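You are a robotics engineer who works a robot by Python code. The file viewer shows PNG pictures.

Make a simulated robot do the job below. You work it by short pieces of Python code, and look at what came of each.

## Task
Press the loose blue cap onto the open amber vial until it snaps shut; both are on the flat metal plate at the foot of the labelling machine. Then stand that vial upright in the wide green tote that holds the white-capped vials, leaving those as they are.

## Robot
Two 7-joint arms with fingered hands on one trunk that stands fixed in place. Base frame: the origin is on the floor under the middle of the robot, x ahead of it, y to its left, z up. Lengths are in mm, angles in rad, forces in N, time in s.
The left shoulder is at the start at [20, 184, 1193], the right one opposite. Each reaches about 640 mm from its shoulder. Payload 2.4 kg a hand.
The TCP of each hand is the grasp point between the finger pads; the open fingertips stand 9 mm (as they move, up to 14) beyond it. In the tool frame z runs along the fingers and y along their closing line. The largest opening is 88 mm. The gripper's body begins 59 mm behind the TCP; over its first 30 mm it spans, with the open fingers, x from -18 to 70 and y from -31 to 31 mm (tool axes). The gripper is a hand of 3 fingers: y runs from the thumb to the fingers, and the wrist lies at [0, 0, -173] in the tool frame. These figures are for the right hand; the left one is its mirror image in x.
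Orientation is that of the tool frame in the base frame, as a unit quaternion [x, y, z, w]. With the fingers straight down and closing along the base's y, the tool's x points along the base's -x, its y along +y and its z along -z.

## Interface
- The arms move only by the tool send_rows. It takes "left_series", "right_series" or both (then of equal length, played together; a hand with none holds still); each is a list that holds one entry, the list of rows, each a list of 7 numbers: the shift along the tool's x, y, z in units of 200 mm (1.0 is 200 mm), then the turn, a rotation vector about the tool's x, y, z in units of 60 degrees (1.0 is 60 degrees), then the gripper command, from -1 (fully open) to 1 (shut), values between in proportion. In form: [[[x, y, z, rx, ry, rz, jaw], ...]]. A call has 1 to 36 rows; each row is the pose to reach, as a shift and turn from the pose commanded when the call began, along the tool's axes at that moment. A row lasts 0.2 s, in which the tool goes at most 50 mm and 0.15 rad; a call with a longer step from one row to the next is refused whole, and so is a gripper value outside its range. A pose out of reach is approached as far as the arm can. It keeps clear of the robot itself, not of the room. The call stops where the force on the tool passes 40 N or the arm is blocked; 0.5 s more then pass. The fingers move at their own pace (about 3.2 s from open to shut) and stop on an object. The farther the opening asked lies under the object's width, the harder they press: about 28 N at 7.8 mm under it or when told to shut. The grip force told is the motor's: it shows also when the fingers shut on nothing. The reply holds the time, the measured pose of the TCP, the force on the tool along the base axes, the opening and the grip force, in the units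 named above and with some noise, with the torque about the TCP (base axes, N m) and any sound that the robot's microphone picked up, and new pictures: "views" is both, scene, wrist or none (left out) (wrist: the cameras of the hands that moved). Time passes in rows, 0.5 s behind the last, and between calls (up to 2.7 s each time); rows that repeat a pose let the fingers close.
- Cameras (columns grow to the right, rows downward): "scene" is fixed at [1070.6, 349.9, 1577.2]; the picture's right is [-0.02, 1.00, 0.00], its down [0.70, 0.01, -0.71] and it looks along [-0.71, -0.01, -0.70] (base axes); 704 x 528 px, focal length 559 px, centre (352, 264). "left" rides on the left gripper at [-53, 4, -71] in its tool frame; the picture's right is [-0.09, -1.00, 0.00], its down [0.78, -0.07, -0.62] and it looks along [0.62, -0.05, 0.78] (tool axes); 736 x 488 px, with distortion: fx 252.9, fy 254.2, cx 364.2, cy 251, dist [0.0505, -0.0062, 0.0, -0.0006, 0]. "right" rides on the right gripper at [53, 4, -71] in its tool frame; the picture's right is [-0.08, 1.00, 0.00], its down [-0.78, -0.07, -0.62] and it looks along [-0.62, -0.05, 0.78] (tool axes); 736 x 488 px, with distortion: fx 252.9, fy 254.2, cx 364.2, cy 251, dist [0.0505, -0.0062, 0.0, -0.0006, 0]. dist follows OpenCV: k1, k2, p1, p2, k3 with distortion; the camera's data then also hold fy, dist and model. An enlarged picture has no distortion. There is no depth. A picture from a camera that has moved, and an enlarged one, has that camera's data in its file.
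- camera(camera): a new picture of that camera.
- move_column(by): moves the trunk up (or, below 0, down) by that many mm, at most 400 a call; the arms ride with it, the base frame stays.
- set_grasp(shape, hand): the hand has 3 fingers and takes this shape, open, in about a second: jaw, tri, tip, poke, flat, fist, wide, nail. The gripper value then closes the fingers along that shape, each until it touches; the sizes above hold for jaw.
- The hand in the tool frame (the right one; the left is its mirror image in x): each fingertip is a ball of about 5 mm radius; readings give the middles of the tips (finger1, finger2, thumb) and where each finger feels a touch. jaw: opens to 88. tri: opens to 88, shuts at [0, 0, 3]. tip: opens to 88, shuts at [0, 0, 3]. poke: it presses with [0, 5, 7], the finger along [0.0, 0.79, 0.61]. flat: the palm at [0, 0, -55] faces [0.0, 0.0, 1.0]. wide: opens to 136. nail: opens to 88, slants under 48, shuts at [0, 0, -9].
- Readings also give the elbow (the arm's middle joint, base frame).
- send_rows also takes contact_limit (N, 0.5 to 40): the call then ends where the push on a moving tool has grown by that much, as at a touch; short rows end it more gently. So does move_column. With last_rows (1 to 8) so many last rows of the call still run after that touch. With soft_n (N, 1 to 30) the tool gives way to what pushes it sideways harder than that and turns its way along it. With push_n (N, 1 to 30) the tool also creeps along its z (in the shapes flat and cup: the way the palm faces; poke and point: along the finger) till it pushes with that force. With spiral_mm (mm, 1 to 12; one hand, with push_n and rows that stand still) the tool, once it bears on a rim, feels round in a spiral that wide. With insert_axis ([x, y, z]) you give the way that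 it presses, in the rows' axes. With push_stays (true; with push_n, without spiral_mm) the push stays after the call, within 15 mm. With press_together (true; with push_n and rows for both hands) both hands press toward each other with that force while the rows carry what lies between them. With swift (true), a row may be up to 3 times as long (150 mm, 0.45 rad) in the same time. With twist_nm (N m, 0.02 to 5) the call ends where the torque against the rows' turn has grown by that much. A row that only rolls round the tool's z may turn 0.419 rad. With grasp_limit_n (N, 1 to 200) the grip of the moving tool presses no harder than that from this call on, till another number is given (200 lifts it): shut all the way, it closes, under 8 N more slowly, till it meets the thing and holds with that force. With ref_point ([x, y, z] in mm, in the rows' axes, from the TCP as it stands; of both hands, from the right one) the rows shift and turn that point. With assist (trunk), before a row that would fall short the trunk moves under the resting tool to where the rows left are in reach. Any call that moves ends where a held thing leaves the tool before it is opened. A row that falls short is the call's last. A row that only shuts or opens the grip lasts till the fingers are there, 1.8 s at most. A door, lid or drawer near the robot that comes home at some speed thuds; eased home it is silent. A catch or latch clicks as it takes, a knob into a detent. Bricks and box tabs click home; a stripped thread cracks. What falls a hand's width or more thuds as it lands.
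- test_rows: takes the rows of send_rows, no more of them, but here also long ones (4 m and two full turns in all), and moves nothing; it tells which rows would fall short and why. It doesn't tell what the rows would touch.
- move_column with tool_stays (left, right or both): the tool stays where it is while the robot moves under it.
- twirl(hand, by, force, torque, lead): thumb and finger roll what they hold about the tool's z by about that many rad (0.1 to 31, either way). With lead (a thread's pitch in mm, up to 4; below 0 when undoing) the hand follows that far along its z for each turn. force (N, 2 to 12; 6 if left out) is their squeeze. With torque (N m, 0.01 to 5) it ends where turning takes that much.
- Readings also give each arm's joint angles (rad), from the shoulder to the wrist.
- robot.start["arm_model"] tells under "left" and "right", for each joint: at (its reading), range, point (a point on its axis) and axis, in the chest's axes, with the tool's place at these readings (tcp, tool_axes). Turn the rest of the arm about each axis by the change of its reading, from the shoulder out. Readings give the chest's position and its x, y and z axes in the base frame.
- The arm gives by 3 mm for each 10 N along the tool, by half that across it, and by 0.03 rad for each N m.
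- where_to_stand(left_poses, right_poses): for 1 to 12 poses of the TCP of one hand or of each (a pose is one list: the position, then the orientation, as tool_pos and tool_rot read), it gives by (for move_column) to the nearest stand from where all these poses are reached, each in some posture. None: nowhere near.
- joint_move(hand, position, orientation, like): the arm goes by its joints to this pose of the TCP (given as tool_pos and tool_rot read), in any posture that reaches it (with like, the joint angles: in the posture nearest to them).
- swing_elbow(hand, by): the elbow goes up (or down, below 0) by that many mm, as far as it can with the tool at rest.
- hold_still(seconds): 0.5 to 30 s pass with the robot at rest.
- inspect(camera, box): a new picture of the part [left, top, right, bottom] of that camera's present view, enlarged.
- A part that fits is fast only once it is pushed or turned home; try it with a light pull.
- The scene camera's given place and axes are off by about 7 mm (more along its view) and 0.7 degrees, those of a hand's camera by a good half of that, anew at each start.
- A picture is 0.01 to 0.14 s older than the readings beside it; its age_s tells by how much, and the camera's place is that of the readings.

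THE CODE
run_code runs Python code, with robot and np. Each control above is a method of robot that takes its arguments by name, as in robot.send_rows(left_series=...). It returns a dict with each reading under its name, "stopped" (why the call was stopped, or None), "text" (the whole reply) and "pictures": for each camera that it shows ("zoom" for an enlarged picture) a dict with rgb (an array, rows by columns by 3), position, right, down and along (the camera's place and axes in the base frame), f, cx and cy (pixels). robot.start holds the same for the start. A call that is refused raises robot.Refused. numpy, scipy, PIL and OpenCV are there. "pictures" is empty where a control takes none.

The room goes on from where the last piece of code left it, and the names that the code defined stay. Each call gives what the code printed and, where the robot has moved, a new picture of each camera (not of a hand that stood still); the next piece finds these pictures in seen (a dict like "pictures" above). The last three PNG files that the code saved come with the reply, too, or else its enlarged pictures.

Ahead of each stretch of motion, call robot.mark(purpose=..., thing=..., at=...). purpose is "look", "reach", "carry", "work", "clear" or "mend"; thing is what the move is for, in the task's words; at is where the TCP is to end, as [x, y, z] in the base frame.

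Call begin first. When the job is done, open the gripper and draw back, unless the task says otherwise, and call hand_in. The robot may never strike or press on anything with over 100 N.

Request:
begin()

```text
The code runs in /workdir/runs/start0.
time: 0.0
left_tool_pos: [25.0, 465.6, 1110.2]
left_tool_rot: [0.001, 1.0, 0.0, -0.001]
left_force: [0.3, 0.9, -0.2]
left_wrist_torque: [0.01, -0.01, 0.01]
left_gripper_width: 87.9
left_finger_force: 0.2
left_shape: jaw
left_fingertips: [[-8.4, 48.8, 2.8], [7.4, 49.0, 2.9], [0.2, -49.5, 2.8]]
left_joint angles: [2.433, 0.391, -1.799, 1.984, 0.871, -1.154, -0.747]
left_elbow: [153.4, 300.8, 1357.7]
right_tool_pos: [274.1, 39.1, 1143.3]
right_tool_rot: [-0.001, 1.0, 0.0, 0.0]
right_force: [0.2, -0.4, -0.2]
right_wrist_torque: [0.02, -0.02, 0.0]
right_gripper_width: 88.3
right_finger_force: 0.1
right_shape: jaw
right_fingertips: [[8.4, 48.6, 4.4], [-8.1, 49.0, 4.3], [-0.2, -50.2, 2.9]]
right_joint angles: [2.552, -0.077, 0.963, 1.6, -0.476, -1.166, -0.48]
right_elbow: [165.2, -147.4, 1381.9]
trunk travel left (down, up): [-407.0, 423.0]
chest position: [1.1, 1.7, 1193.3]
chest axes: [[1.0, 0.0004, -0.0002], [-0.0004, 1.0, -0.0002], [0.0002, 0.0002, 1.0]]
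at 0 s; pictures: scene, right, left
```

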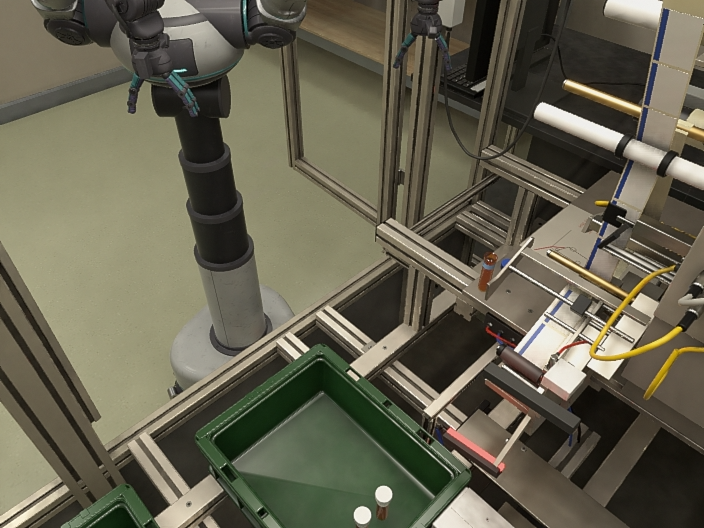

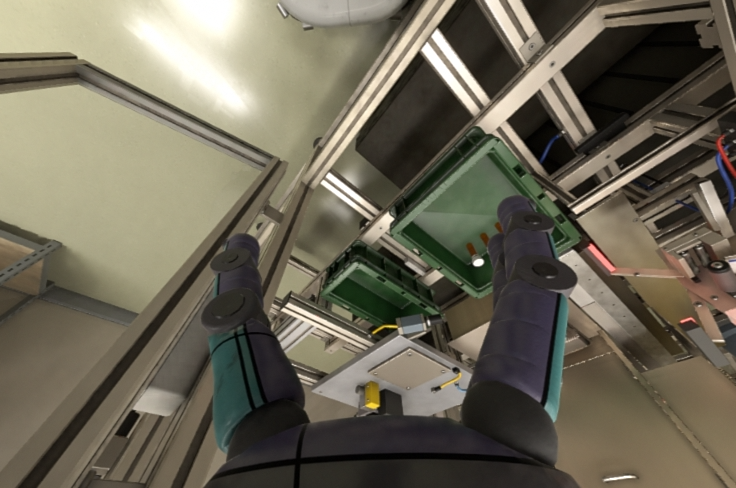

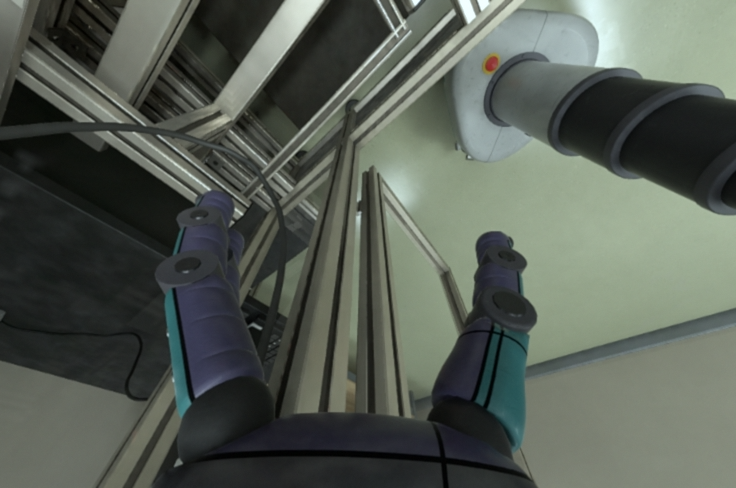

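```python
print(robot.start.keys())
print(robot.start['arm_model'])
for k,p in robot.start['pictures'].items():
    print(k,{a:b for a,b in p.items() if a!='rgb'})
r=robot.inspect(camera='scene',box=[440,220,560,310])
r=robot.inspect(camera='scene',box=[352,150,704,414])
r=robot.inspect(camera='scene',box=[180,310,480,528])
```

```text
dict_keys(['stopped', 'text', 'time', 'left_tool_pos', 'left_tool_rot', 'left_force', 'left_wrist_torque', 'left_gripper_width', 'left_finger_force', 'left_shape', 'left_fingertips', 'left_joint angles', 'left_elbow', 'right_tool_pos', 'right_tool_rot', 'right_force', 'right_wrist_torque', 'right_gripper_width', 'right_finger_force', 'right_shape', 'right_fingertips', 'right_joint angles', 'right_elbow', 'trunk travel left (down, up)', 'chest position', 'chest axes', 'pictures', 'arm_model'])
{'left': {'at': [2.43369, 0.39165, -1.79996, 1.98444, 0.87109, -1.15279, -0.747], 'range': [[-1.15192, 2.96706], [-0.40143, 2.56563], [-2.56563, 2.56563], [0.03491, 2.51327], [-2.86234, 2.86234], [-2.00713, 2.00713], [-3.00197, 3.00197]], 'point': [[19.8, 123.0, 0.3], [19.8, 184.1, 0.3], [62.9, 211.5, 50.7], [152.7, 299.0, 164.8], [118.8, 365.0, 151.5], [25.6, 465.7, 90.6], [25.7, 465.8, 35.6]], 'axis': [[0.0, -1.0, -0.0002], [-0.7599, -0.0001, 0.65], [-0.6008, -0.3816, -0.7024], [-0.6837, -0.21, 0.6989], [0.6208, -0.6709, 0.4057], [0.7338, 0.6793, 0.0005], [-0.0002, -0.0005, 1.0]], 'slides': [False, False, False, False, False, False, False], 'tcp': [25.7, 465.8, -82.5], 'tool_axes': [[-1.0, 0.0001, -0.0002], [0.0001, 1.0, 0.0005], [0.0002, 0.0005, -1.0]]}, 'right': {'at': [2.55167, -0.07627, 0.96307, 1.59977, -0.477, -1.16518, -0.47909], 'range': [[-1.15192, 2.96706], [-0.40143, 2.56563], [-2.56563, 2.56563], [0.03491, 2.51327], [-2.86234, 2.86234],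 [-2.00713, 2.00713], [-3.00197, 3.00197]], 'point': [[19.8, -123.4, 0.2], [19.8, -184.5, 0.2], [59.6, -179.1, 59.7], [164.0, -144.9, 188.7], [208.8, -84.6, 182.4], [272.3, 37.9, 123.3], [272.5, 37.9, 68.3]], 'axis': [[0.0, -1.0, -0.0002], [0.831, 0.0001, -0.5562], [0.5546, 0.076, 0.8287], [-0.7064, 0.5693, 0.4206], [0.4235, 0.8161, -0.3932], [0.8879, -0.46, 0.0017], [0.0022, 0.0005, -1.0]], 'slides': [False, False, False, False, False, False, False], 'tcp': [272.7, 38.0, -49.8], 'tool_axes': [[-1.0, -0.0012, -0.0022], [-0.0012, 1.0, 0.0005], [0.0022, 0.0005, -1.0]]}}
scene {'position': array([1070.6,  349.9, 1577.2]), 'right': array([-0.0156,  0.9999,  0.    ]), 'down': array([ 0.7016,  0.011 , -0.7125]), 'along': array([-0.7124, -0.0111, -0.7017]), 'f': 559.4, 'cx': 352.0, 'cy': 264.0, 'age_s': 0.097}
right {'position': array([ 219.5,   42.9, 1215.6]), 'right': array([8.340e-02, 9.965e-01, 1.000e-04]), 'down': array([ 0.7803, -0.0654,  0.6219]), 'along': array([ 0.6198, -0.0518, -0.7831]), 'f': 252.9, 'cx': 364.2, 'cy': 251.0, 'fy': 254.2, 'dist': array([ 0.0505, -0.0062,  0.    , -0.0006,  0.    ]), 'model': 'radial', 'age_s': 0.035}
left {'position': array([  79.3,  470.9, 1180.8]), 'right': array([ 0.0853, -0.9964, -0.0011]), 'down': array([-0.7795, -0.0674,  0.6229]), 'along': array([-0.6206, -0.0522, -0.7823]), 'f': 252.9, 'cx': 364.2, 'cy': 251.0, 'fy': 254.2, 'dist': array([ 0.0505, -0.0062,  0.    , -0.0006,  0.    ]), 'model': 'radial', 'age_s': 0.016}
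at 0 s; pictures: 002_zoom.png, 003_zoom.png, 004_zoom.png
```

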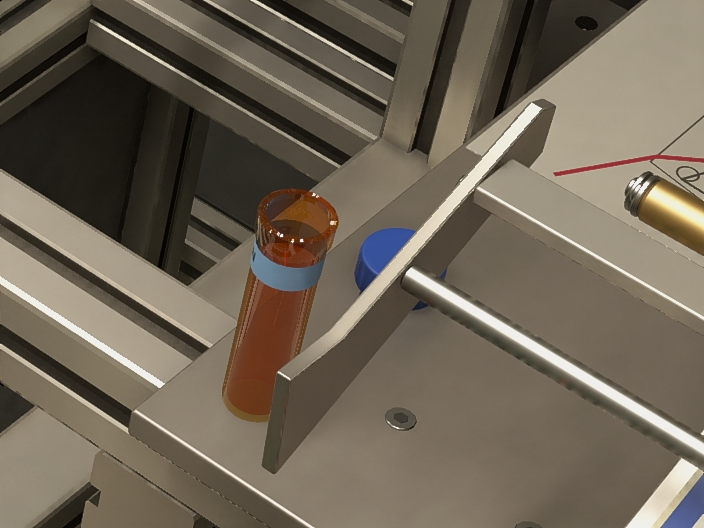

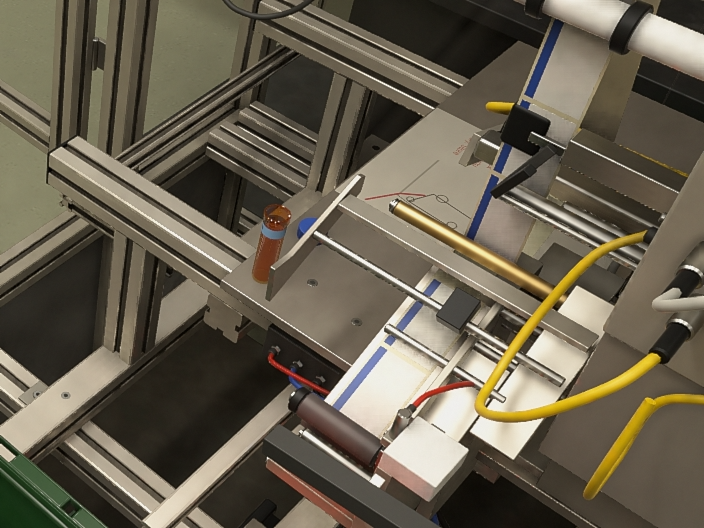

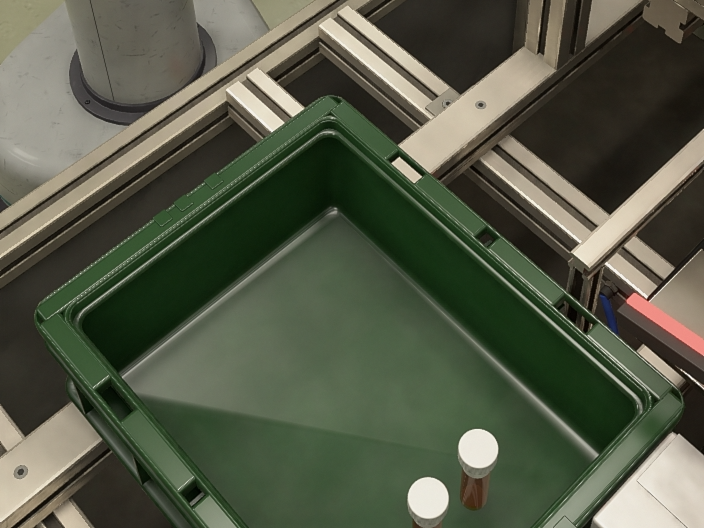

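```python
r=robot.inspect(camera='right',box=[560,60,736,260])
r=robot.inspect(camera='right',box=[380,110,600,310])
r=robot.inspect(camera='left',box=[0,0,368,244])
```

```text
at 0 s; pictures: 005_zoom.png, 006_zoom.png, 007_zoom.png
```

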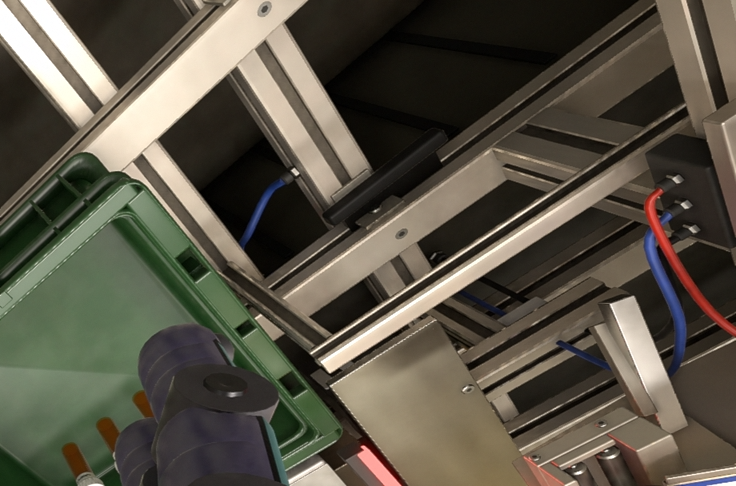

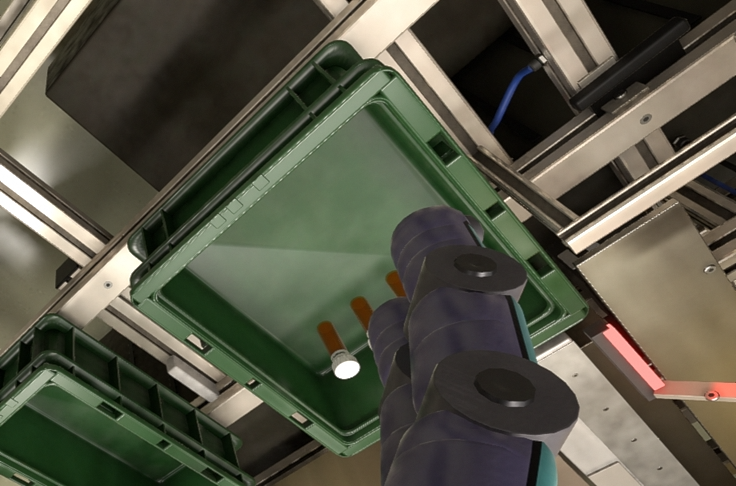

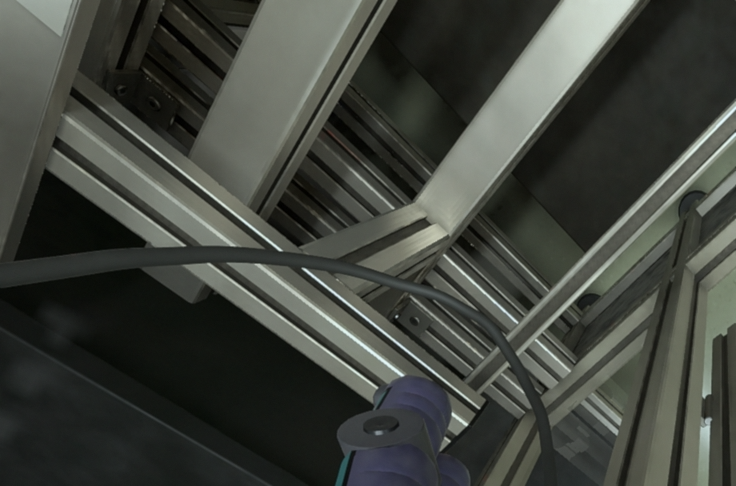

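```python
import cv2
from PIL import Image, ImageDraw
from scipy.spatial.transform import Rotation as Rot, Slerp
np.set_printoptions(precision=3,suppress=True,linewidth=150)
def ray(p,u,v):
    fx=p['f'];fy=p.get('fy',fx)
    if p.get('dist') is not None:
        K=np.array([[fx,0,p['cx']],[0,fy,p['cy']],[0,0,1.]])
        x,y=cv2.undistortPointsIter(np.array([[[u,v]]],float),K,np.array(p['dist'],float),None,None,(3,100,1e-9))[0,0]
    else:
        x=(u-p['cx'])/fx;y=(v-p['cy'])/fy
    d=np.array(p['along'])+x*np.array(p['right'])+y*np.array(p['down'])
    return np.array(p['position'],float),d/np.linalg.norm(d)
def proj(p,X):
    X=np.atleast_2d(np.array(X,float))-p['position']
    z=X@p['along'];x=X@p['right']/z;y=X@p['down']/z
    fx=p['f'];fy=p.get('fy',fx)
    if p.get('dist') is not None:
        k1,k2,p1,p2,k3=p['dist'];r2=x*x+y*y
        s=1+k1*r2+k2*r2**2+k3*r2**3
        x,y=x*s+2*p1*x*y+p2*(r2+2*x*x),y*s+p1*(r2+2*y*y)+2*p2*x*y
    return np.stack([fx*x+p['cx'],fy*y+p['cy']],1)
def tri(*rays):
    A=np.zeros((3,3));b=np.zeros(3)
    for o,d in rays:
        M=np.eye(3)-np.outer(d,d);A+=M;b+=M@o
    X=np.linalg.solve(A,b)
    return X,[round(float(np.linalg.norm(np.cross(X-o,d))),1) for o,d in rays]
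def atz(r,z):
    o,d=r;return o+d*(z-o[2])/d[2]
def zoom(cam,box):
    return robot.inspect(camera=cam,box=box)['pictures']['zoom']
S0=robot.start['pictures']
z2=zoom('scene',[440,220,560,310]);z3=zoom('scene',[352,150,704,414]);z4=zoom('scene',[180,310,480,528])
z5=zoom('right',[560,60,736,260]);z6=zoom('right',[380,110,600,310]);z7=zoom('left',[0,0,368,244])
print({a:b for a,b in z5.items() if a!='rgb'})
print('screw',tri(ray(z4,481,105),ray(z5,264,9)))
for a,b in [((276,350),(673,180)),((298,366),(683,206)),((321,381),(692,231))]:
    print('fit',tri(ray(z3,*a),ray(z5,*b)))
print('tote c1',tri(ray(z4,333,97),ray(z6,381,63)))
print('tote c2',tri(ray(z4,36,316),ray(z6,131,297)))
print('tote c3',tri(ray(z4,683,400),ray(z6,588,312)))
print('vial1 base',tri(ray(z4,473,500),ray(z6,395,277)))
for z in (700,750,800,850,900):
    print(z,atz(ray(z2,251,397),z),atz(ray(z2,398,250),z))
```

```text
{'position': array([ 219.5,   42.9, 1215.6]), 'right': array([0.083, 0.997, 0.   ]), 'down': array([ 0.78 , -0.065,  0.622]), 'along': array([ 0.62 , -0.052, -0.783]), 'f': 646.2, 'cx': -196.3, 'cy': 464.0, 'age_s': 0.035}
screw (array([293.181, 418.551, 551.487]), [7.2, 7.2])
fit (array([390.362, 604.867, 757.121]), [7.2, 7.2])
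fit (array([408.843, 622.767, 757.504]), [7.9, 7.9])
fit (array([426.903, 640.522, 758.533]), [7.9, 7.9])
tote c1 (array([381.485, 282.522, 673.79 ]), [4.4, 4.4])
tote c2 (array([592.543,  74.147, 678.965]), [4.3, 4.3])
tote c3 (array([647.868, 546.206, 683.483]), [7.2, 7.2])
vial1 base (array([672.042, 403.547, 561.093]), [8.1, 8.1])
700 [247.946 617.388 700.   ] [170.168 685.103 700.   ]
750 [294.837 602.141 750.   ] [221.493 665.997 750.   ]
800 [341.728 586.894 800.   ] [272.817 646.89  800.   ]
850 [388.619 571.648 850.   ] [324.141 627.784 850.   ]
900 [435.51  556.401 900.   ] [375.465 608.677 900.   ]
at 0 s; pictures: 011_zoom.png, 012_zoom.png, 013_zoom.png
```

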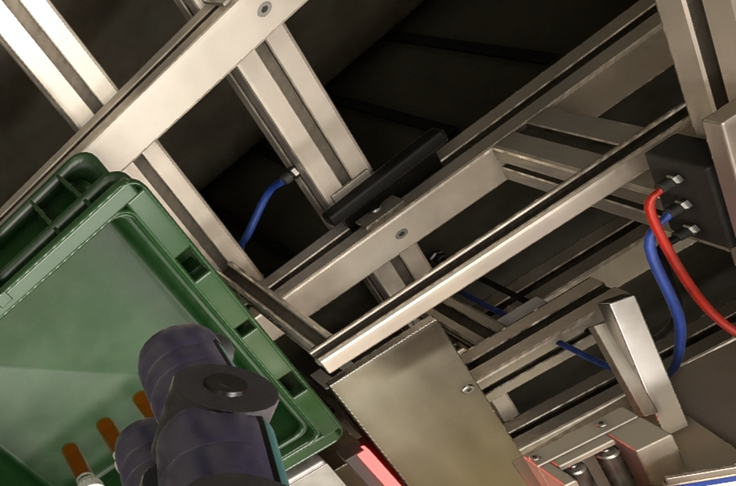

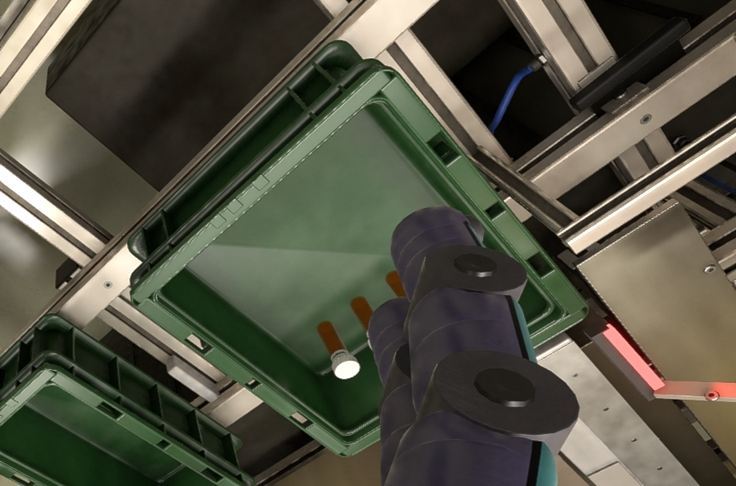

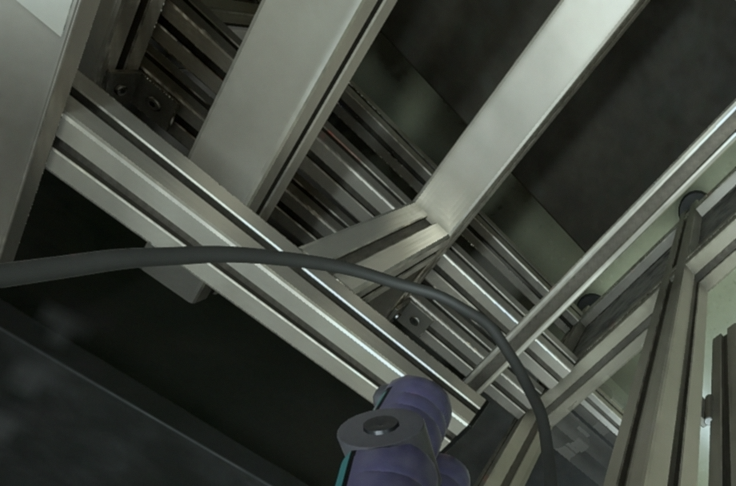

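```python
z8=zoom('right',[560,220,736,400]);z9=zoom('scene',[420,290,660,470]);z10=zoom('scene',[352,0,704,264])
```

```text
at 0 s; pictures: 014_zoom.png, 015_zoom.png, 016_zoom.png
```

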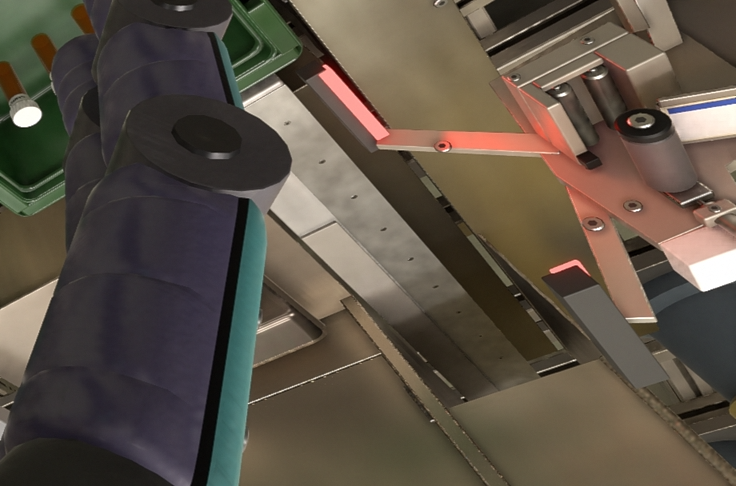

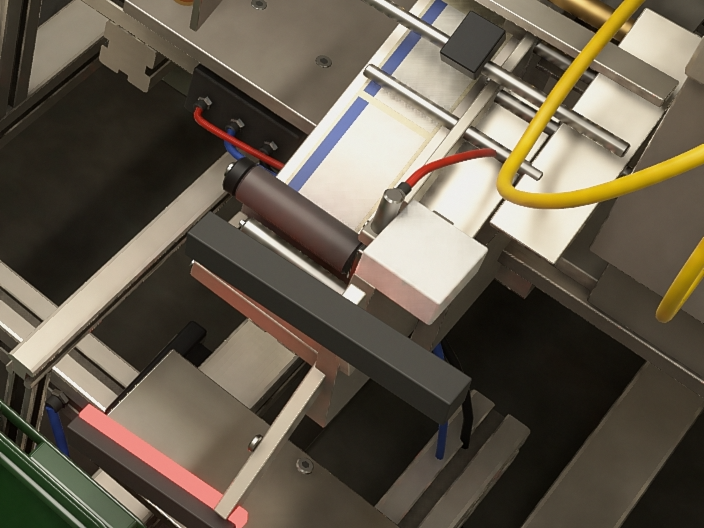

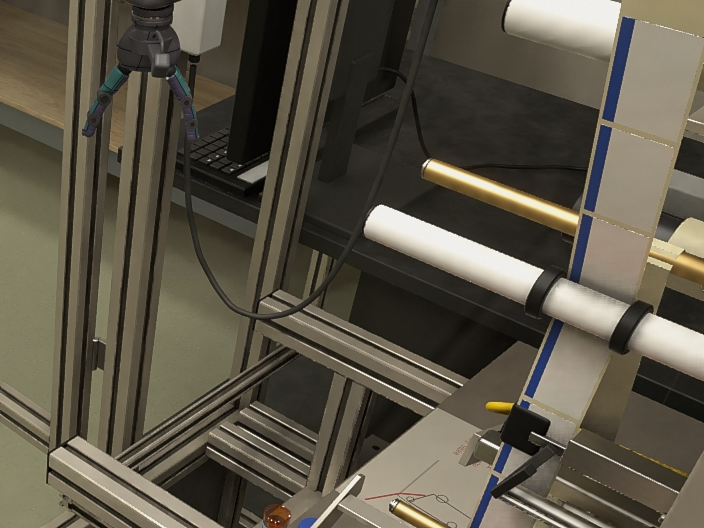

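```python
eu=np.array([1,1,0])/2**.5;ev=np.array([-1,1,0])/2**.5;ez=np.array([0,0,1.])
def UV(X): return np.array([X@eu,X@ev,X[2]])
def atU(r,U): o,d=r;return o+d*(U-o@eu)/(d@eu)
def atV(r,V): o,d=r;return o+d*(V-o@ev)/(d@ev)
X,e=tri(ray(z9,228,172),ray(z8,640,122));print('roller end',X,UV(X),e)
X,e=tri(ray(z9,253,441),ray(z8,443,146));print('screw',X,UV(X),e)
X,e=tri(ray(z9,312,168),ray(z8,730,102));print('stripe',X,UV(X),e)
Us=UV(X)[0]
for nm,p,px in [('stripe at white roller',z10,(566,300)),('stripe top',z10,(625,30)),('stripe low',z10,(485,510)),('stripe',z9,(430,20))]:
    X=atU(ray(p,*px),Us);print(nm,X,UV(X))
X=atU(ray(z10,566,298),Us);Y=atz(ray(z10,372,220),X[2]);print('white roller end',Y,UV(Y))
for z in (780,790,800):
  for nm,p,px in [('vial',z2,(251,397)),('plate corner',z2,(132,413)),('screw',z2,(400,418))]:
    X=atz(ray(p,*px),z);print(nm,X,UV(X))
  X=atz(ray(z3,52,152),z-10);print('beam end',X,UV(X))
  X=atz(ray(z10,258,300),z-10);print('beam2 end',X,UV(X))
for z in (800,825,850,875,900):
  print(z,[UV(atz(ray(z2,*px),z)) for px in [(540,101),(480,187),(408,280),(283,374),(270,470)]])
print(UV(np.array([390.,605,757])))
```

```text
roller end [549.134 567.451 893.799] [789.545  12.952 893.799] [6.7, 6.7]
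screw [653.431 578.725 806.204] [871.266 -52.826 806.204] [6.5, 6.5]
stripe [541.086 614.016 889.339] [816.78   51.569 889.339] [8.0, 8.0]
stripe at white roller [ 452.596  702.506 1178.825] [ 816.78   176.713 1178.825]
stripe top [ 511.78   643.321 1369.273] [ 816.78    93.013 1369.273]
stripe low [441.659 713.443 982.886] [816.78  192.18  982.886]
stripe [479.473 675.629 928.192] [816.78  138.703 928.192]
white roller end [ 356.998  599.35  1181.098] [ 676.24   171.369 1181.098]
vial [322.972 592.993 780.   ] [647.685 190.934 780.   ]
plate corner [330.826 552.592 780.   ] [624.67  156.812 780.   ]
screw [331.694 640.713 780.   ] [687.596 218.509 780.   ]
beam end [130.583 392.689 770.   ] [370.009 185.337 770.   ]
beam2 end [-175.389  665.042  770.   ] [346.237 594.274 770.   ]
vial [332.35  589.944 790.   ] [652.16  182.146 790.   ]
plate corner [340.105 550.049 790.   ] [629.434 148.453 790.   ]
screw [340.963 637.065 790.   ] [691.57  209.376 790.   ]
beam end [142.229 392.159 780.   ] [377.869 176.727 780.   ]
beam2 end [-159.953  661.138  780.   ] [354.391 580.599 780.   ]
vial [341.728 586.894 800.   ] [656.635 173.359 800.   ]
plate corner [349.385 547.506 800.   ] [634.198 140.093 800.   ]
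screw [350.232 633.417 800.   ] [695.545 200.242 800.   ]
beam end [153.874 391.629 790.   ] [385.729 168.118 790.   ]
beam2 end [-144.517  657.233  790.   ] [362.545 566.923 790.   ]
800 [array([641.598, 364.013, 800.   ]), array([652.014, 310.879, 800.   ]), array([660.998, 254.868, 800.   ]), array([657.726, 189.198, 800.   ]), array([679.848, 151.911, 800.   ])]
825 [array([653.269, 335.911, 825.   ]), array([663.35 , 284.486, 825.   ]), array([672.045, 230.277, 825.   ]), array([668.879, 166.72 , 825.   ]), array([690.29 , 130.632, 825.   ])]
850 [array([664.941, 307.809, 850.   ]), array([674.687, 258.094, 850.   ]), array([683.093, 205.686, 850.   ]), array([680.032, 144.241, 850.   ]), array([700.731, 109.353, 850.   ])]
875 [array([676.613, 279.708, 875.   ]), array([686.024, 231.701, 875.   ]), array([694.14 , 181.096, 875.   ]), array([691.185, 121.763, 875.   ]), array([711.172,  88.074, 875.   ])]
900 [array([688.284, 251.606, 900.   ]), array([697.36 , 205.309, 900.   ]), array([705.188, 156.505, 900.   ]), array([702.338,  99.284, 900.   ]), array([721.613,  66.795, 900.   ])]
[703.571 152.028 757.   ]
at 0 s; pictures: none, as the robot has not moved
```

```python
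L0=S0['left']
X=atz(ray(L0,352,105),10);print('post foot',X,UV(X))
X,e=tri(ray(z10,97,352),ray(z7,706,408));print('hinge',X,UV(X),e)
print('fingertips proj',proj(z10,[[25,465.6-49.5,1107],[25+8,465.6+49,1107]]))
print('R fingertips proj',proj(S0['scene'],[[274,39-50,1140],[274+8,39+49,1140]]))
z11=zoom('left',[150,60,450,330]);z12=zoom('scene',[352,130,592,310]);z13=zoom('scene',[100,40,220,130])
```

```text
post foot [-110.422  505.007   10.   ] [279.013 435.174  10.   ]
hinge [-200.015  461.846  668.626] [185.142 468.006 668.626] [2.0, 2.0]
fingertips proj [[ 85.931 113.629]
 [189.581 118.011]]
R fingertips proj [[130.073 103.904]
 [191.802 106.957]]
at 0 s; pictures: 017_zoom.png, 018_zoom.png, 019_zoom.png
```

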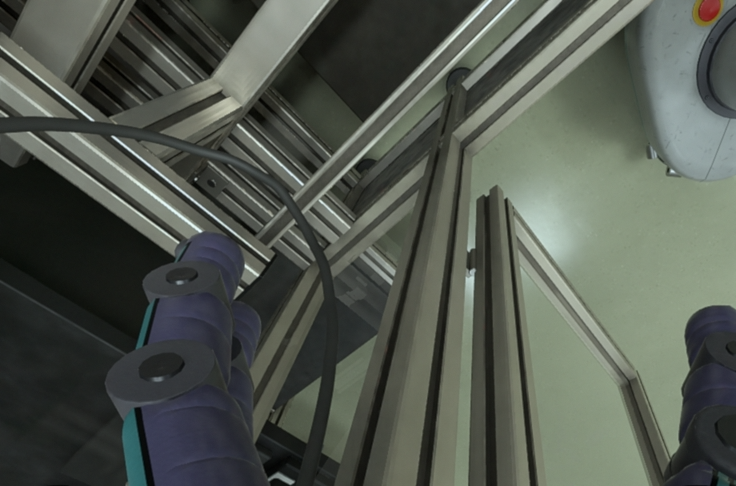

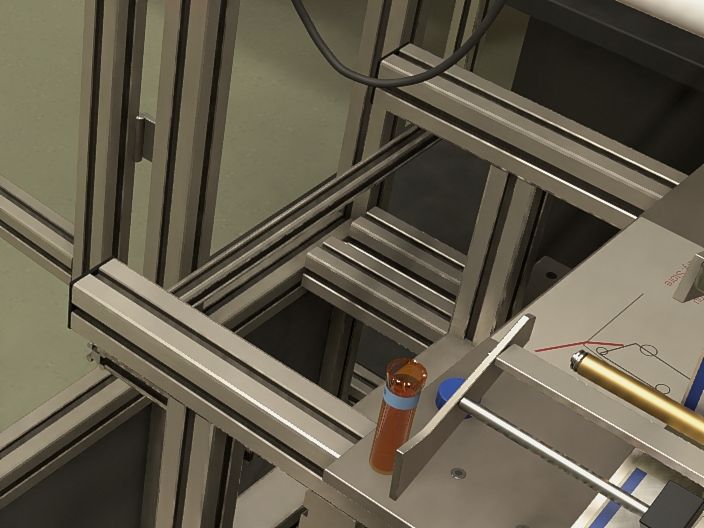

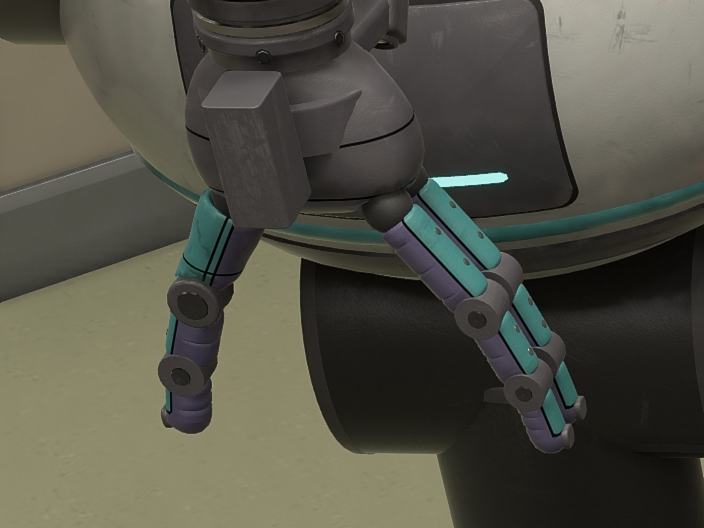

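```python
za=zoom('scene',[90,0,230,125]);zb=zoom('scene',[370,0,480,82])
print(proj(za,[[219.5,42.9,1215.6],[274+53,42.9,1215.6],[274,39,1143+59],[274,39,1143+118]]))
print(proj(zb,[[79.3,470.9,1180.8],[25,465.6,1110+59],[25,465.6,1110+118]]))
def Rtool(yaw,tilt,roll=0):
    y=np.radians(yaw);t=np.radians(tilt)
    r=np.array([np.cos(y),np.sin(y),0])
    z=np.sin(t)*r-np.cos(t)*ez;x=-np.cos(t)*r-np.sin(t)*ez
    return Rot.from_matrix(np.stack([x,np.cross(z,x),z],1))*Rot.from_euler('z',roll,degrees=True)
def P7(p,R): return [float(a) for a in p]+[float(a) for a in R.as_quat()]
for tilt in (0,15,20,25,30,35,40,45,60):
    out=[]
    for p in ([283,643,808],[341,587,880]):
        r=robot.where_to_stand(left_poses=[P7(p,Rtool(58,tilt))]);out.append(r['text'])
    print(tilt,out)
```

```text
[[359.371 176.909]
 [276.123 312.063]
 [317.752 279.644]
 [273.614 110.742]]
[[381.726 190.177]
 [343.567 155.238]
 [362.778 -61.235]]
0 ['by: None', 'by: None']
15 ['by: None', 'by: None']
20 ['by: None', 'by: None']
25 ['by: None', 'by: None']
30 ['by: None', 'by: -100.0']
35 ['by: -200.0', 'by: -200.0']
40 ['by: -200.0', 'by: -200.0']
45 ['by: -200.0', 'by: -200.0']
60 ['by: -300.0', 'by: -200.0']
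at 0 s; pictures: scene, 020_zoom.png, 021_zoom.png
```

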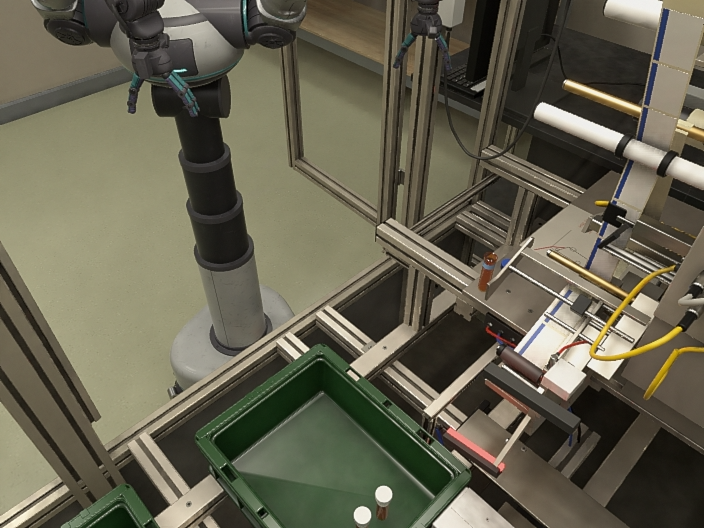

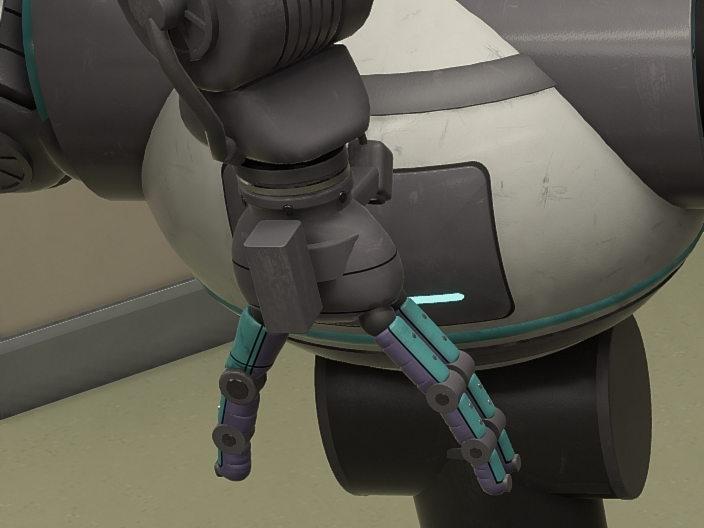

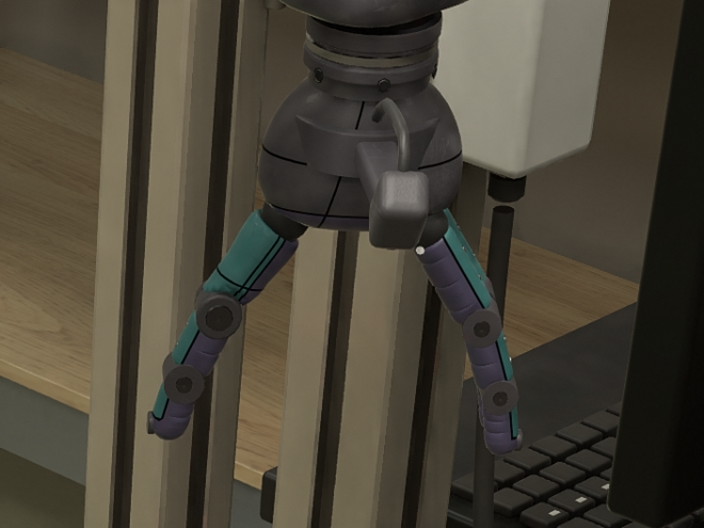

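```python
from scipy.optimize import least_squares
def adj(p,d):
    q=dict(p);R=Rot.from_rotvec(d[3:6])
    q['position']=np.array(p['position'])+d[:3]
    for k in('right','down','along'):q[k]=R.apply(p[k])
    return q
def tool(r,h):
    return np.array(r[h+'_tool_pos'],float),Rot.from_quat(r[h+'_tool_rot'])
pl,Rl=tool(robot.start,'left');pr,Rr=tool(robot.start,'right')
known=[(zb,(172,425),pl+Rl.apply([0,-49.7,3])),(zb,(502,438),pl+Rl.apply([-8,49,3])),
       (za,(234,466),pr+Rr.apply([0,-50,3])),(za,(490,480),pr+Rr.apply([-8,49,4]))]
pairsR=[((z4,481,105),(z5,264,9)),((z9,204,104),(z5,673,180)),((z9,236,126),(z5,683,206)),((z9,270,149),(z5,692,231)),
        ((z4,333,97),(z6,381,63)),((z4,36,316),(z6,131,297)),((z4,683,400),(z6,588,312)),((z9,253,441),(z8,443,146))]
pairsL=[((z10,97,352),(z7,706,408))]
def res(x):
    ds,dr,dl=x[:6],x[6:12],x[12:18];o=[]
    for p,px,X in known:
        oo,d=ray(adj(p,ds),*px);o+=list(np.cross(X-oo,d)/1.5)
    for prs,dd in((pairsR,dr),(pairsL,dl)):
        for a,b in prs:
            o1,d1=ray(adj(a[0],ds),*a[1:]);o2,d2=ray(adj(b[0],dd),*b[1:]);n=np.cross(d1,d2);o.append((o1-o2)@n/np.linalg.norm(n)/3)
    o+=list(ds[:3]/5)+list(ds[3:]/.008)+list(dr[:3]/2.5)+list(dr[3:]/.005)+list(dl[:3]/2.5)+list(dl[3:]/.005)
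    return np.array(o)
s=least_squares(res,np.zeros(18),x_scale=np.tile([1,1,1,.001,.001,.001],3));print(s.x,res(s.x))
ds,dr,dl=s.x[:6],s.x[6:12],s.x[12:]
for a,b in pairsR+[((z4,473,500),(z6,395,277))]:
    X,e=tri(ray(adj(a[0],ds),*a[1:]),ray(adj(b[0],dr),*b[1:]));print(X,UV(X),e)
for z in (780,790,800,810):
    print(z,[UV(atz(ray(adj(z2,ds),*px),z)) for px in [(251,397),(132,413),(397,283)]],UV(atz(ray(adj(z9,ds),300,128),z)))
AM=robot.start['arm_model']['left']
def fk(q,chest=np.zeros(3)):
    R=Rot.identity();t=np.zeros(3);pts=[]
    for i in range(7):
        p=np.array(AM['point'][i]);a=np.array(AM['axis'][i]);a/=np.linalg.norm(a)
        pts.append(R.apply(p)+t+chest)
        Ri=Rot.from_rotvec(a*(q[i]-AM['at'][i]))
        t=t+R.apply(p-Ri.apply(p));R=R*Ri
    return R.apply(AM['tcp'])+t+chest,R*Rot.from_matrix(np.array(AM['tool_axes']).T),np.array(pts)
for e in (0.035,.2,.3,.4,.5,.6,.7,.8,1.0):
    q=np.array(AM['at']);q[3]=e;_,_,pts=fk(q);print(e,np.linalg.norm(pts[5]-pts[1]))
zc=zoom('scene',[470,245,530,295])
```

```text
[-2.945  0.18   1.262  0.008  0.012  0.007  0.006 -0.201  0.167 -0.001 -0.    -0.001 -0.102 -0.613  0.07  -0.001  0.     0.001] [ 0.153 -0.743 -0.443  0.099  0.178 -0.156  0.24  -0.257 -0.223 -0.536  0.605  0.598 -0.008 -0.043  0.17   0.219 -0.563  0.495  0.083 -0.219  0.3
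 -0.589  0.036  0.252  0.976  1.463  0.904  0.003 -0.08   0.067 -0.163 -0.063 -0.177 -0.041 -0.245  0.028 -0.231  0.053  0.125]
[288.729 414.794 569.246] [497.466  89.141 569.246] [0.0, 0.0]
[384.678 599.518 768.599] [695.931 151.915 768.599] [0.1, 0.1]
[402.572 617.003 769.453] [720.948 151.626 769.453] [0.3, 0.3]
[420.648 635.097 769.853] [746.524 151.638 769.853] [0.3, 0.3]
[375.865 280.664 687.758] [464.237 -67.317 687.758] [0.8, 0.8]
[584.695  75.905 688.837] [ 467.114 -359.769  688.837] [0.7, 0.7]
[638.99  543.476 693.802] [836.129 -67.539 693.802] [0.1, 0.1]
[645.135 575.785 814.586] [863.321 -49.038 814.586] [0.3, 0.3]
[662.498 402.469 572.942] [ 753.046 -183.869  572.942] [1.4, 1.4]
780 [array([632.908, 212.26 , 780.   ]), array([609.998, 177.098, 780.   ]), array([634.542, 294.265, 780.   ])] [753.037 170.493 780.   ]
790 [array([637.537, 203.247, 790.   ]), array([614.913, 168.525, 790.   ]), array([639.15 , 284.225, 790.   ])] [756.161 162.003 790.   ]
800 [array([642.165, 194.234, 800.   ]), array([619.829, 159.952, 800.   ]), array([643.759, 274.185, 800.   ])] [759.285 153.513 800.   ]
810 [array([646.794, 185.221, 810.   ]), array([624.745, 151.379, 810.   ]), array([648.367, 264.145, 810.   ])] [762.41  145.023 810.   ]
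0.035 460.923148245808
0.2 463.0052291097031
0.3 462.736676030499
0.4 461.31333557132865
0.5 458.73878220673237
0.6 455.01948201965894
0.7 450.1647774180098
0.8 444.1868651206392
1.0 428.9242977943066
at 0 s; pictures: 041_zoom.png
```

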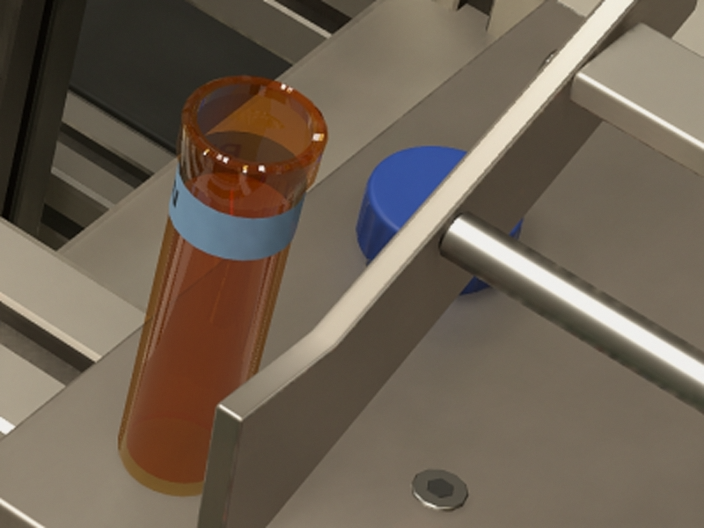

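```python
def circ(c,r,n=90,R=None):
    a=np.linspace(0,2*np.pi,n);P=np.stack([r*np.cos(a),r*np.sin(a),0*a],1)
    if R is not None:P=R.apply(P)
    return np.array(c)+P
def overlay(p,curves,name,sc=1):
    im=Image.fromarray(np.array(p['rgb']).astype(np.uint8));im=im.resize((im.width*sc,im.height*sc),Image.LANCZOS);d=ImageDraw.Draw(im)
    for c in curves:
        for u,v in (proj(p,c)+.5)*sc-.5: d.ellipse([u-.8,v-.8,u+.8,v+.8],fill=(0,255,0))
    im.save(name)
def edge_res(p,px,c,r):
    return [np.linalg.norm((atz(ray(p,*q),c[2])-c)[:2])-r for q in px]
zcc=adj(zc,ds);ZP=807
vt=[(181,115),(200,87),(245,75),(295,90),(327,135),(310,163),(262,175),(205,155)]
vb=[(118,445),(132,477),(160,492),(190,495)]
s=least_squares(lambda x:edge_res(zcc,vt,np.array([x[0],x[1],ZP+x[2]]),x[3])+edge_res(zcc,vb,np.array([x[0],x[1],ZP]),x[4]),[320,590,75,12,12]);print(s.x,s.fun);xv=s.x
ct=[(366,190),(380,162),(420,146),(462,149),(378,218),(400,234)]
cb=[(356,232),(366,262),(465,293),(488,286)]
s=least_squares(lambda x:edge_res(zcc,ct,np.array([x[0],x[1],ZP+x[2]]),x[3]-.5)+edge_res(zcc,cb,np.array([x[0],x[1],ZP]),x[3]),[270,650,12,15]);print(s.x,s.fun);xc=s.x
overlay(zcc,[circ([xv[0],xv[1],ZP+xv[2]],xv[3]),circ([xv[0],xv[1],ZP],xv[4]),circ([xc[0],xc[1],ZP+xc[2]],xc[3]),circ([xc[0],xc[1],ZP],xc[3])],'o.png')
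for tilt in (24,26,28,30,32,34):
    print(tilt,[robot.where_to_stand(left_poses=[P7([xc[0],xc[1],z],Rtool(61,tilt))])['text'] for z in (817,840)])
```

```text
[324.773 589.455  82.024  12.35    9.783] [ 0.007 -0.199  0.229 -0.012 -0.077 -0.096  0.144  0.004 -0.002 -0.011 -0.027  0.039]
[266.864 646.708  10.726  14.774] [ 0.171 -0.244 -0.09   0.311  0.323 -0.128 -0.508  0.395 -0.113 -0.116]
24 ['by: None', 'by: None']
26 ['by: None', 'by: None']
28 ['by: None', 'by: None']
30 ['by: -200.0', 'by: -200.0']
32 ['by: -200.0', 'by: -200.0']
34 ['by: -200.0', 'by: -200.0']
at 0 s; pictures: scene, o.png
```

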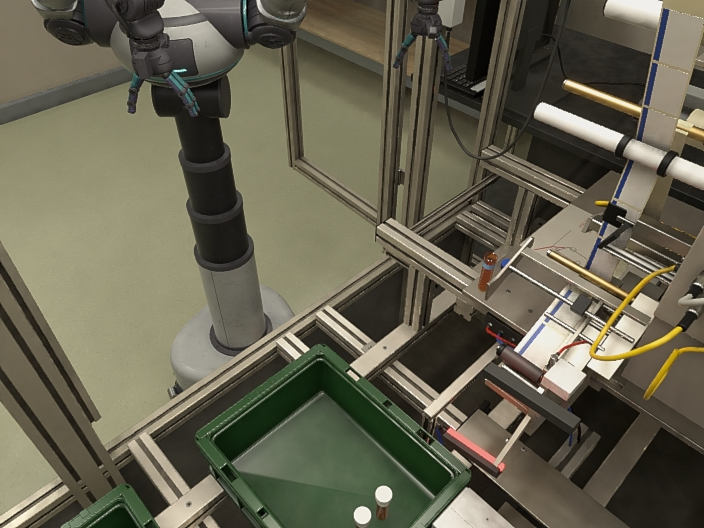

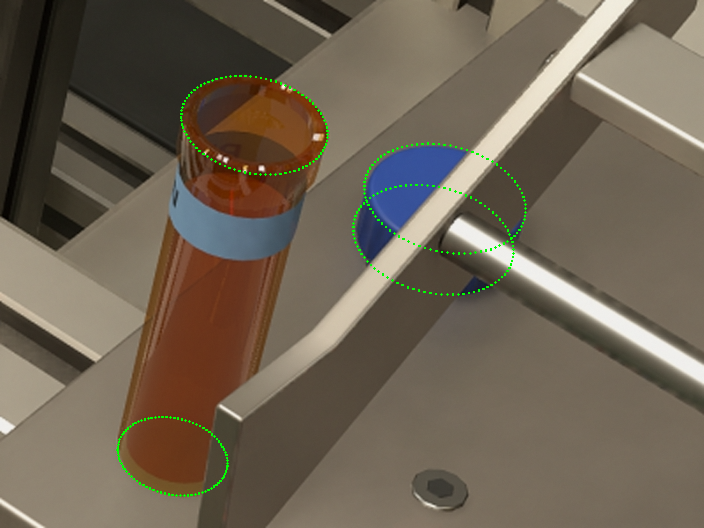

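```python
def dens(pts,n=20):
    pts=np.array(pts,float);return np.concatenate([np.linspace(a,b,n) for a,b in zip(pts[:-1],pts[1:])])
cs=dens([(191,75),(187,150),(190,215),(205,270),(230,305),(262,316),(300,308),(335,272),(370,205),(400,120),(432,0)])
za10=adj(z10,ds)
for px in [(0,131),(60,127),(150,131),(225,150),(265,182),(282,230),(280,290),(263,350)]:
    b=min((tri(ray(L0,*px),ray(za10,*c))+(c,) for c in cs),key=lambda t:t[1][0]);print(px,b[0],UV(b[0]),b[1:])
```

```text
(0, 131) [ 10.645 699.485 996.737] [502.137 487.084 996.737] ([0.0, 0.0], array([355.263, 233.211]))
(60, 127) [  6.865 693.784 965.635] [495.434 485.725 965.635] ([0.0, 0.0], array([342.368, 257.895]))
(150, 131) [  65.157  504.047 1135.901] [ 402.488  310.342 1135.901] ([0.1, 0.1], array([188.474, 122.368]))
(225, 150) [  53.318  507.421 1107.611] [ 396.503  321.099 1107.611] ([0.0, 0.0], array([187.211, 146.053]))
(265, 182) [-57.728 579.495 888.217] [368.945 450.585 888.217] ([0.0, 0.0], array([216.842, 286.579]))
(282, 230) [-62.065 537.506 979.185] [336.187 423.961 979.185] ([0.0, 0.0], array([189.842, 211.579]))
(280, 290) [-100.448  533.5   1019.962] [ 306.214  448.268 1019.962] ([0.1, 0.1], array([187.474, 160.263]))
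(263, 350) [ -89.214  526.455 1084.751] [ 309.176  435.344 1084.751] ([0.1, 0.1], array([189.316, 106.579]))
at 0 s; pictures: none, as the robot has not moved
```

```python
CAP=np.array([266.9,646.7,807.]);VIAL=np.array([324.8,589.5,807.])
robot.mark(purpose='reach',thing='loose blue cap',at=[267,647,817])
r=robot.move_column(by=-225);print(r['text'])
last=r
cmd_p,cmd_R=tool(r,'left')
def jaw(w): return float(np.clip(1-2*w/88,-1,1))
def rows_for(poses):
    rows=[]
    for p,R,g in poses:
        d=cmd_R.inv().apply(np.array(p)-cmd_p)/200;rv=(cmd_R.inv()*R).as_rotvec()/np.radians(60)
        rows.append([float(a) for a in (*d,*rv,g)])
    return rows
def ease(t): return t*t*(3-2*t)
def line(p1,R1,g0,g1,n,p0=None,R0=None,via=None):
    p0=cmd_p if p0 is None else p0;R0=cmd_R if R0 is None else R0
    rv=(R0.inv()*R1).as_rotvec();out=[]
    for i in range(1,n+1):
        s=ease(i/n)
        p=p0+(np.array(p1)-p0)*s if via is None else (1-s)**2*p0+2*s*(1-s)*np.array(via)+s*s*np.array(p1)
        out.append((p,R0*Rot.from_rotvec(rv*s),g0+(g1-g0)*min(1,i/n*1.3)))
    return out
RG=Rtool(61,30)
pre=CAP+[0,0,10]-RG.apply([0,0,85])
poses=line(pre,RG,-1,jaw(50),14)
print(pre,robot.test_rows(left_series=[rows_for(poses)])['text'])
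for t in (22,24,26,28,30):
    print(t,robot.test_rows(left_series=[rows_for(poses+line(CAP+[0,0,9],Rtool(61,t),0,0,6,pre,RG))])['text'])
```

```text
time: 3.3
left_tool_pos: [26.3, 466.6, 885.9]
left_tool_rot: [0.001, 1.0, 0.0, -0.001]
left_force: [0.1, -0.3, -0.2]
left_wrist_torque: [0.0, -0.01, 0.04]
left_gripper_width: 87.9
left_finger_force: 0.0
left_shape: jaw
left_fingertips: [[-8.4, 48.8, 2.8], [7.4, 49.0, 2.9], [0.2, -49.5, 2.8]]
left_joint angles: [2.433, 0.393, -1.803, 1.983, 0.871, -1.157, -0.749]
left_elbow: [155.0, 296.5, 1134.4]
right_tool_pos: [271.9, 38.6, 918.4]
right_tool_rot: [-0.001, 1.0, 0.0, 0.0]
right_force: [0.5, 0.0, -0.2]
right_wrist_torque: [-0.01, -0.01, -0.01]
right_gripper_width: 88.3
right_finger_force: 0.1
right_shape: jaw
right_fingertips: [[8.4, 48.6, 4.4], [-8.1, 49.0, 4.3], [-0.2, -50.2, 2.9]]
right_joint angles: [2.552, -0.075, 0.965, 1.6, -0.478, -1.166, -0.478]
right_elbow: [165.0, -143.8, 1157.3]
trunk travel left (down, up): [-182.0, 648.0]
chest position: [0.2, -0.3, 968.8]
chest axes: [[1.0, 0.0, -0.0002], [0.0, 1.0, -0.0002], [0.0002, 0.0002, 1.0]]
[246.296 609.529 890.612] every row is in reach
left fingertips at the last pose, as now bent (base frame): [[207.0, 640.0, 892.0], [200.0, 628.0, 884.0], [290.0, 587.0, 888.0]]
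22 every row is in reach
left fingertips at the last pose, as now bent (base frame): [[228.0, 678.0, 816.0], [220.0, 665.0, 810.0], [311.0, 623.0, 813.0]]
24 every row is in reach
left fingertips at the last pose, as now bent (base frame): [[228.0, 678.0, 817.0], [220.0, 665.0, 810.0], [311.0, 624.0, 814.0]]
26 every row is in reach
left fingertips at the last pose, as now bent (base frame): [[228.0, 678.0, 817.0], [221.0, 665.0, 810.0], [311.0, 624.0, 814.0]]
28 every row is in reach
left fingertips at the last pose, as now bent (base frame): [[227.0, 678.0, 817.0], [221.0, 665.0, 810.0], [311.0, 624.0, 814.0]]
30 every row is in reach
left fingertips at the last pose, as now bent (base frame): [[227.0, 678.0, 817.0], [221.0, 666.0, 809.0], [311.0, 624.0, 814.0]]
at 3 s; pictures: scene, right, left
```

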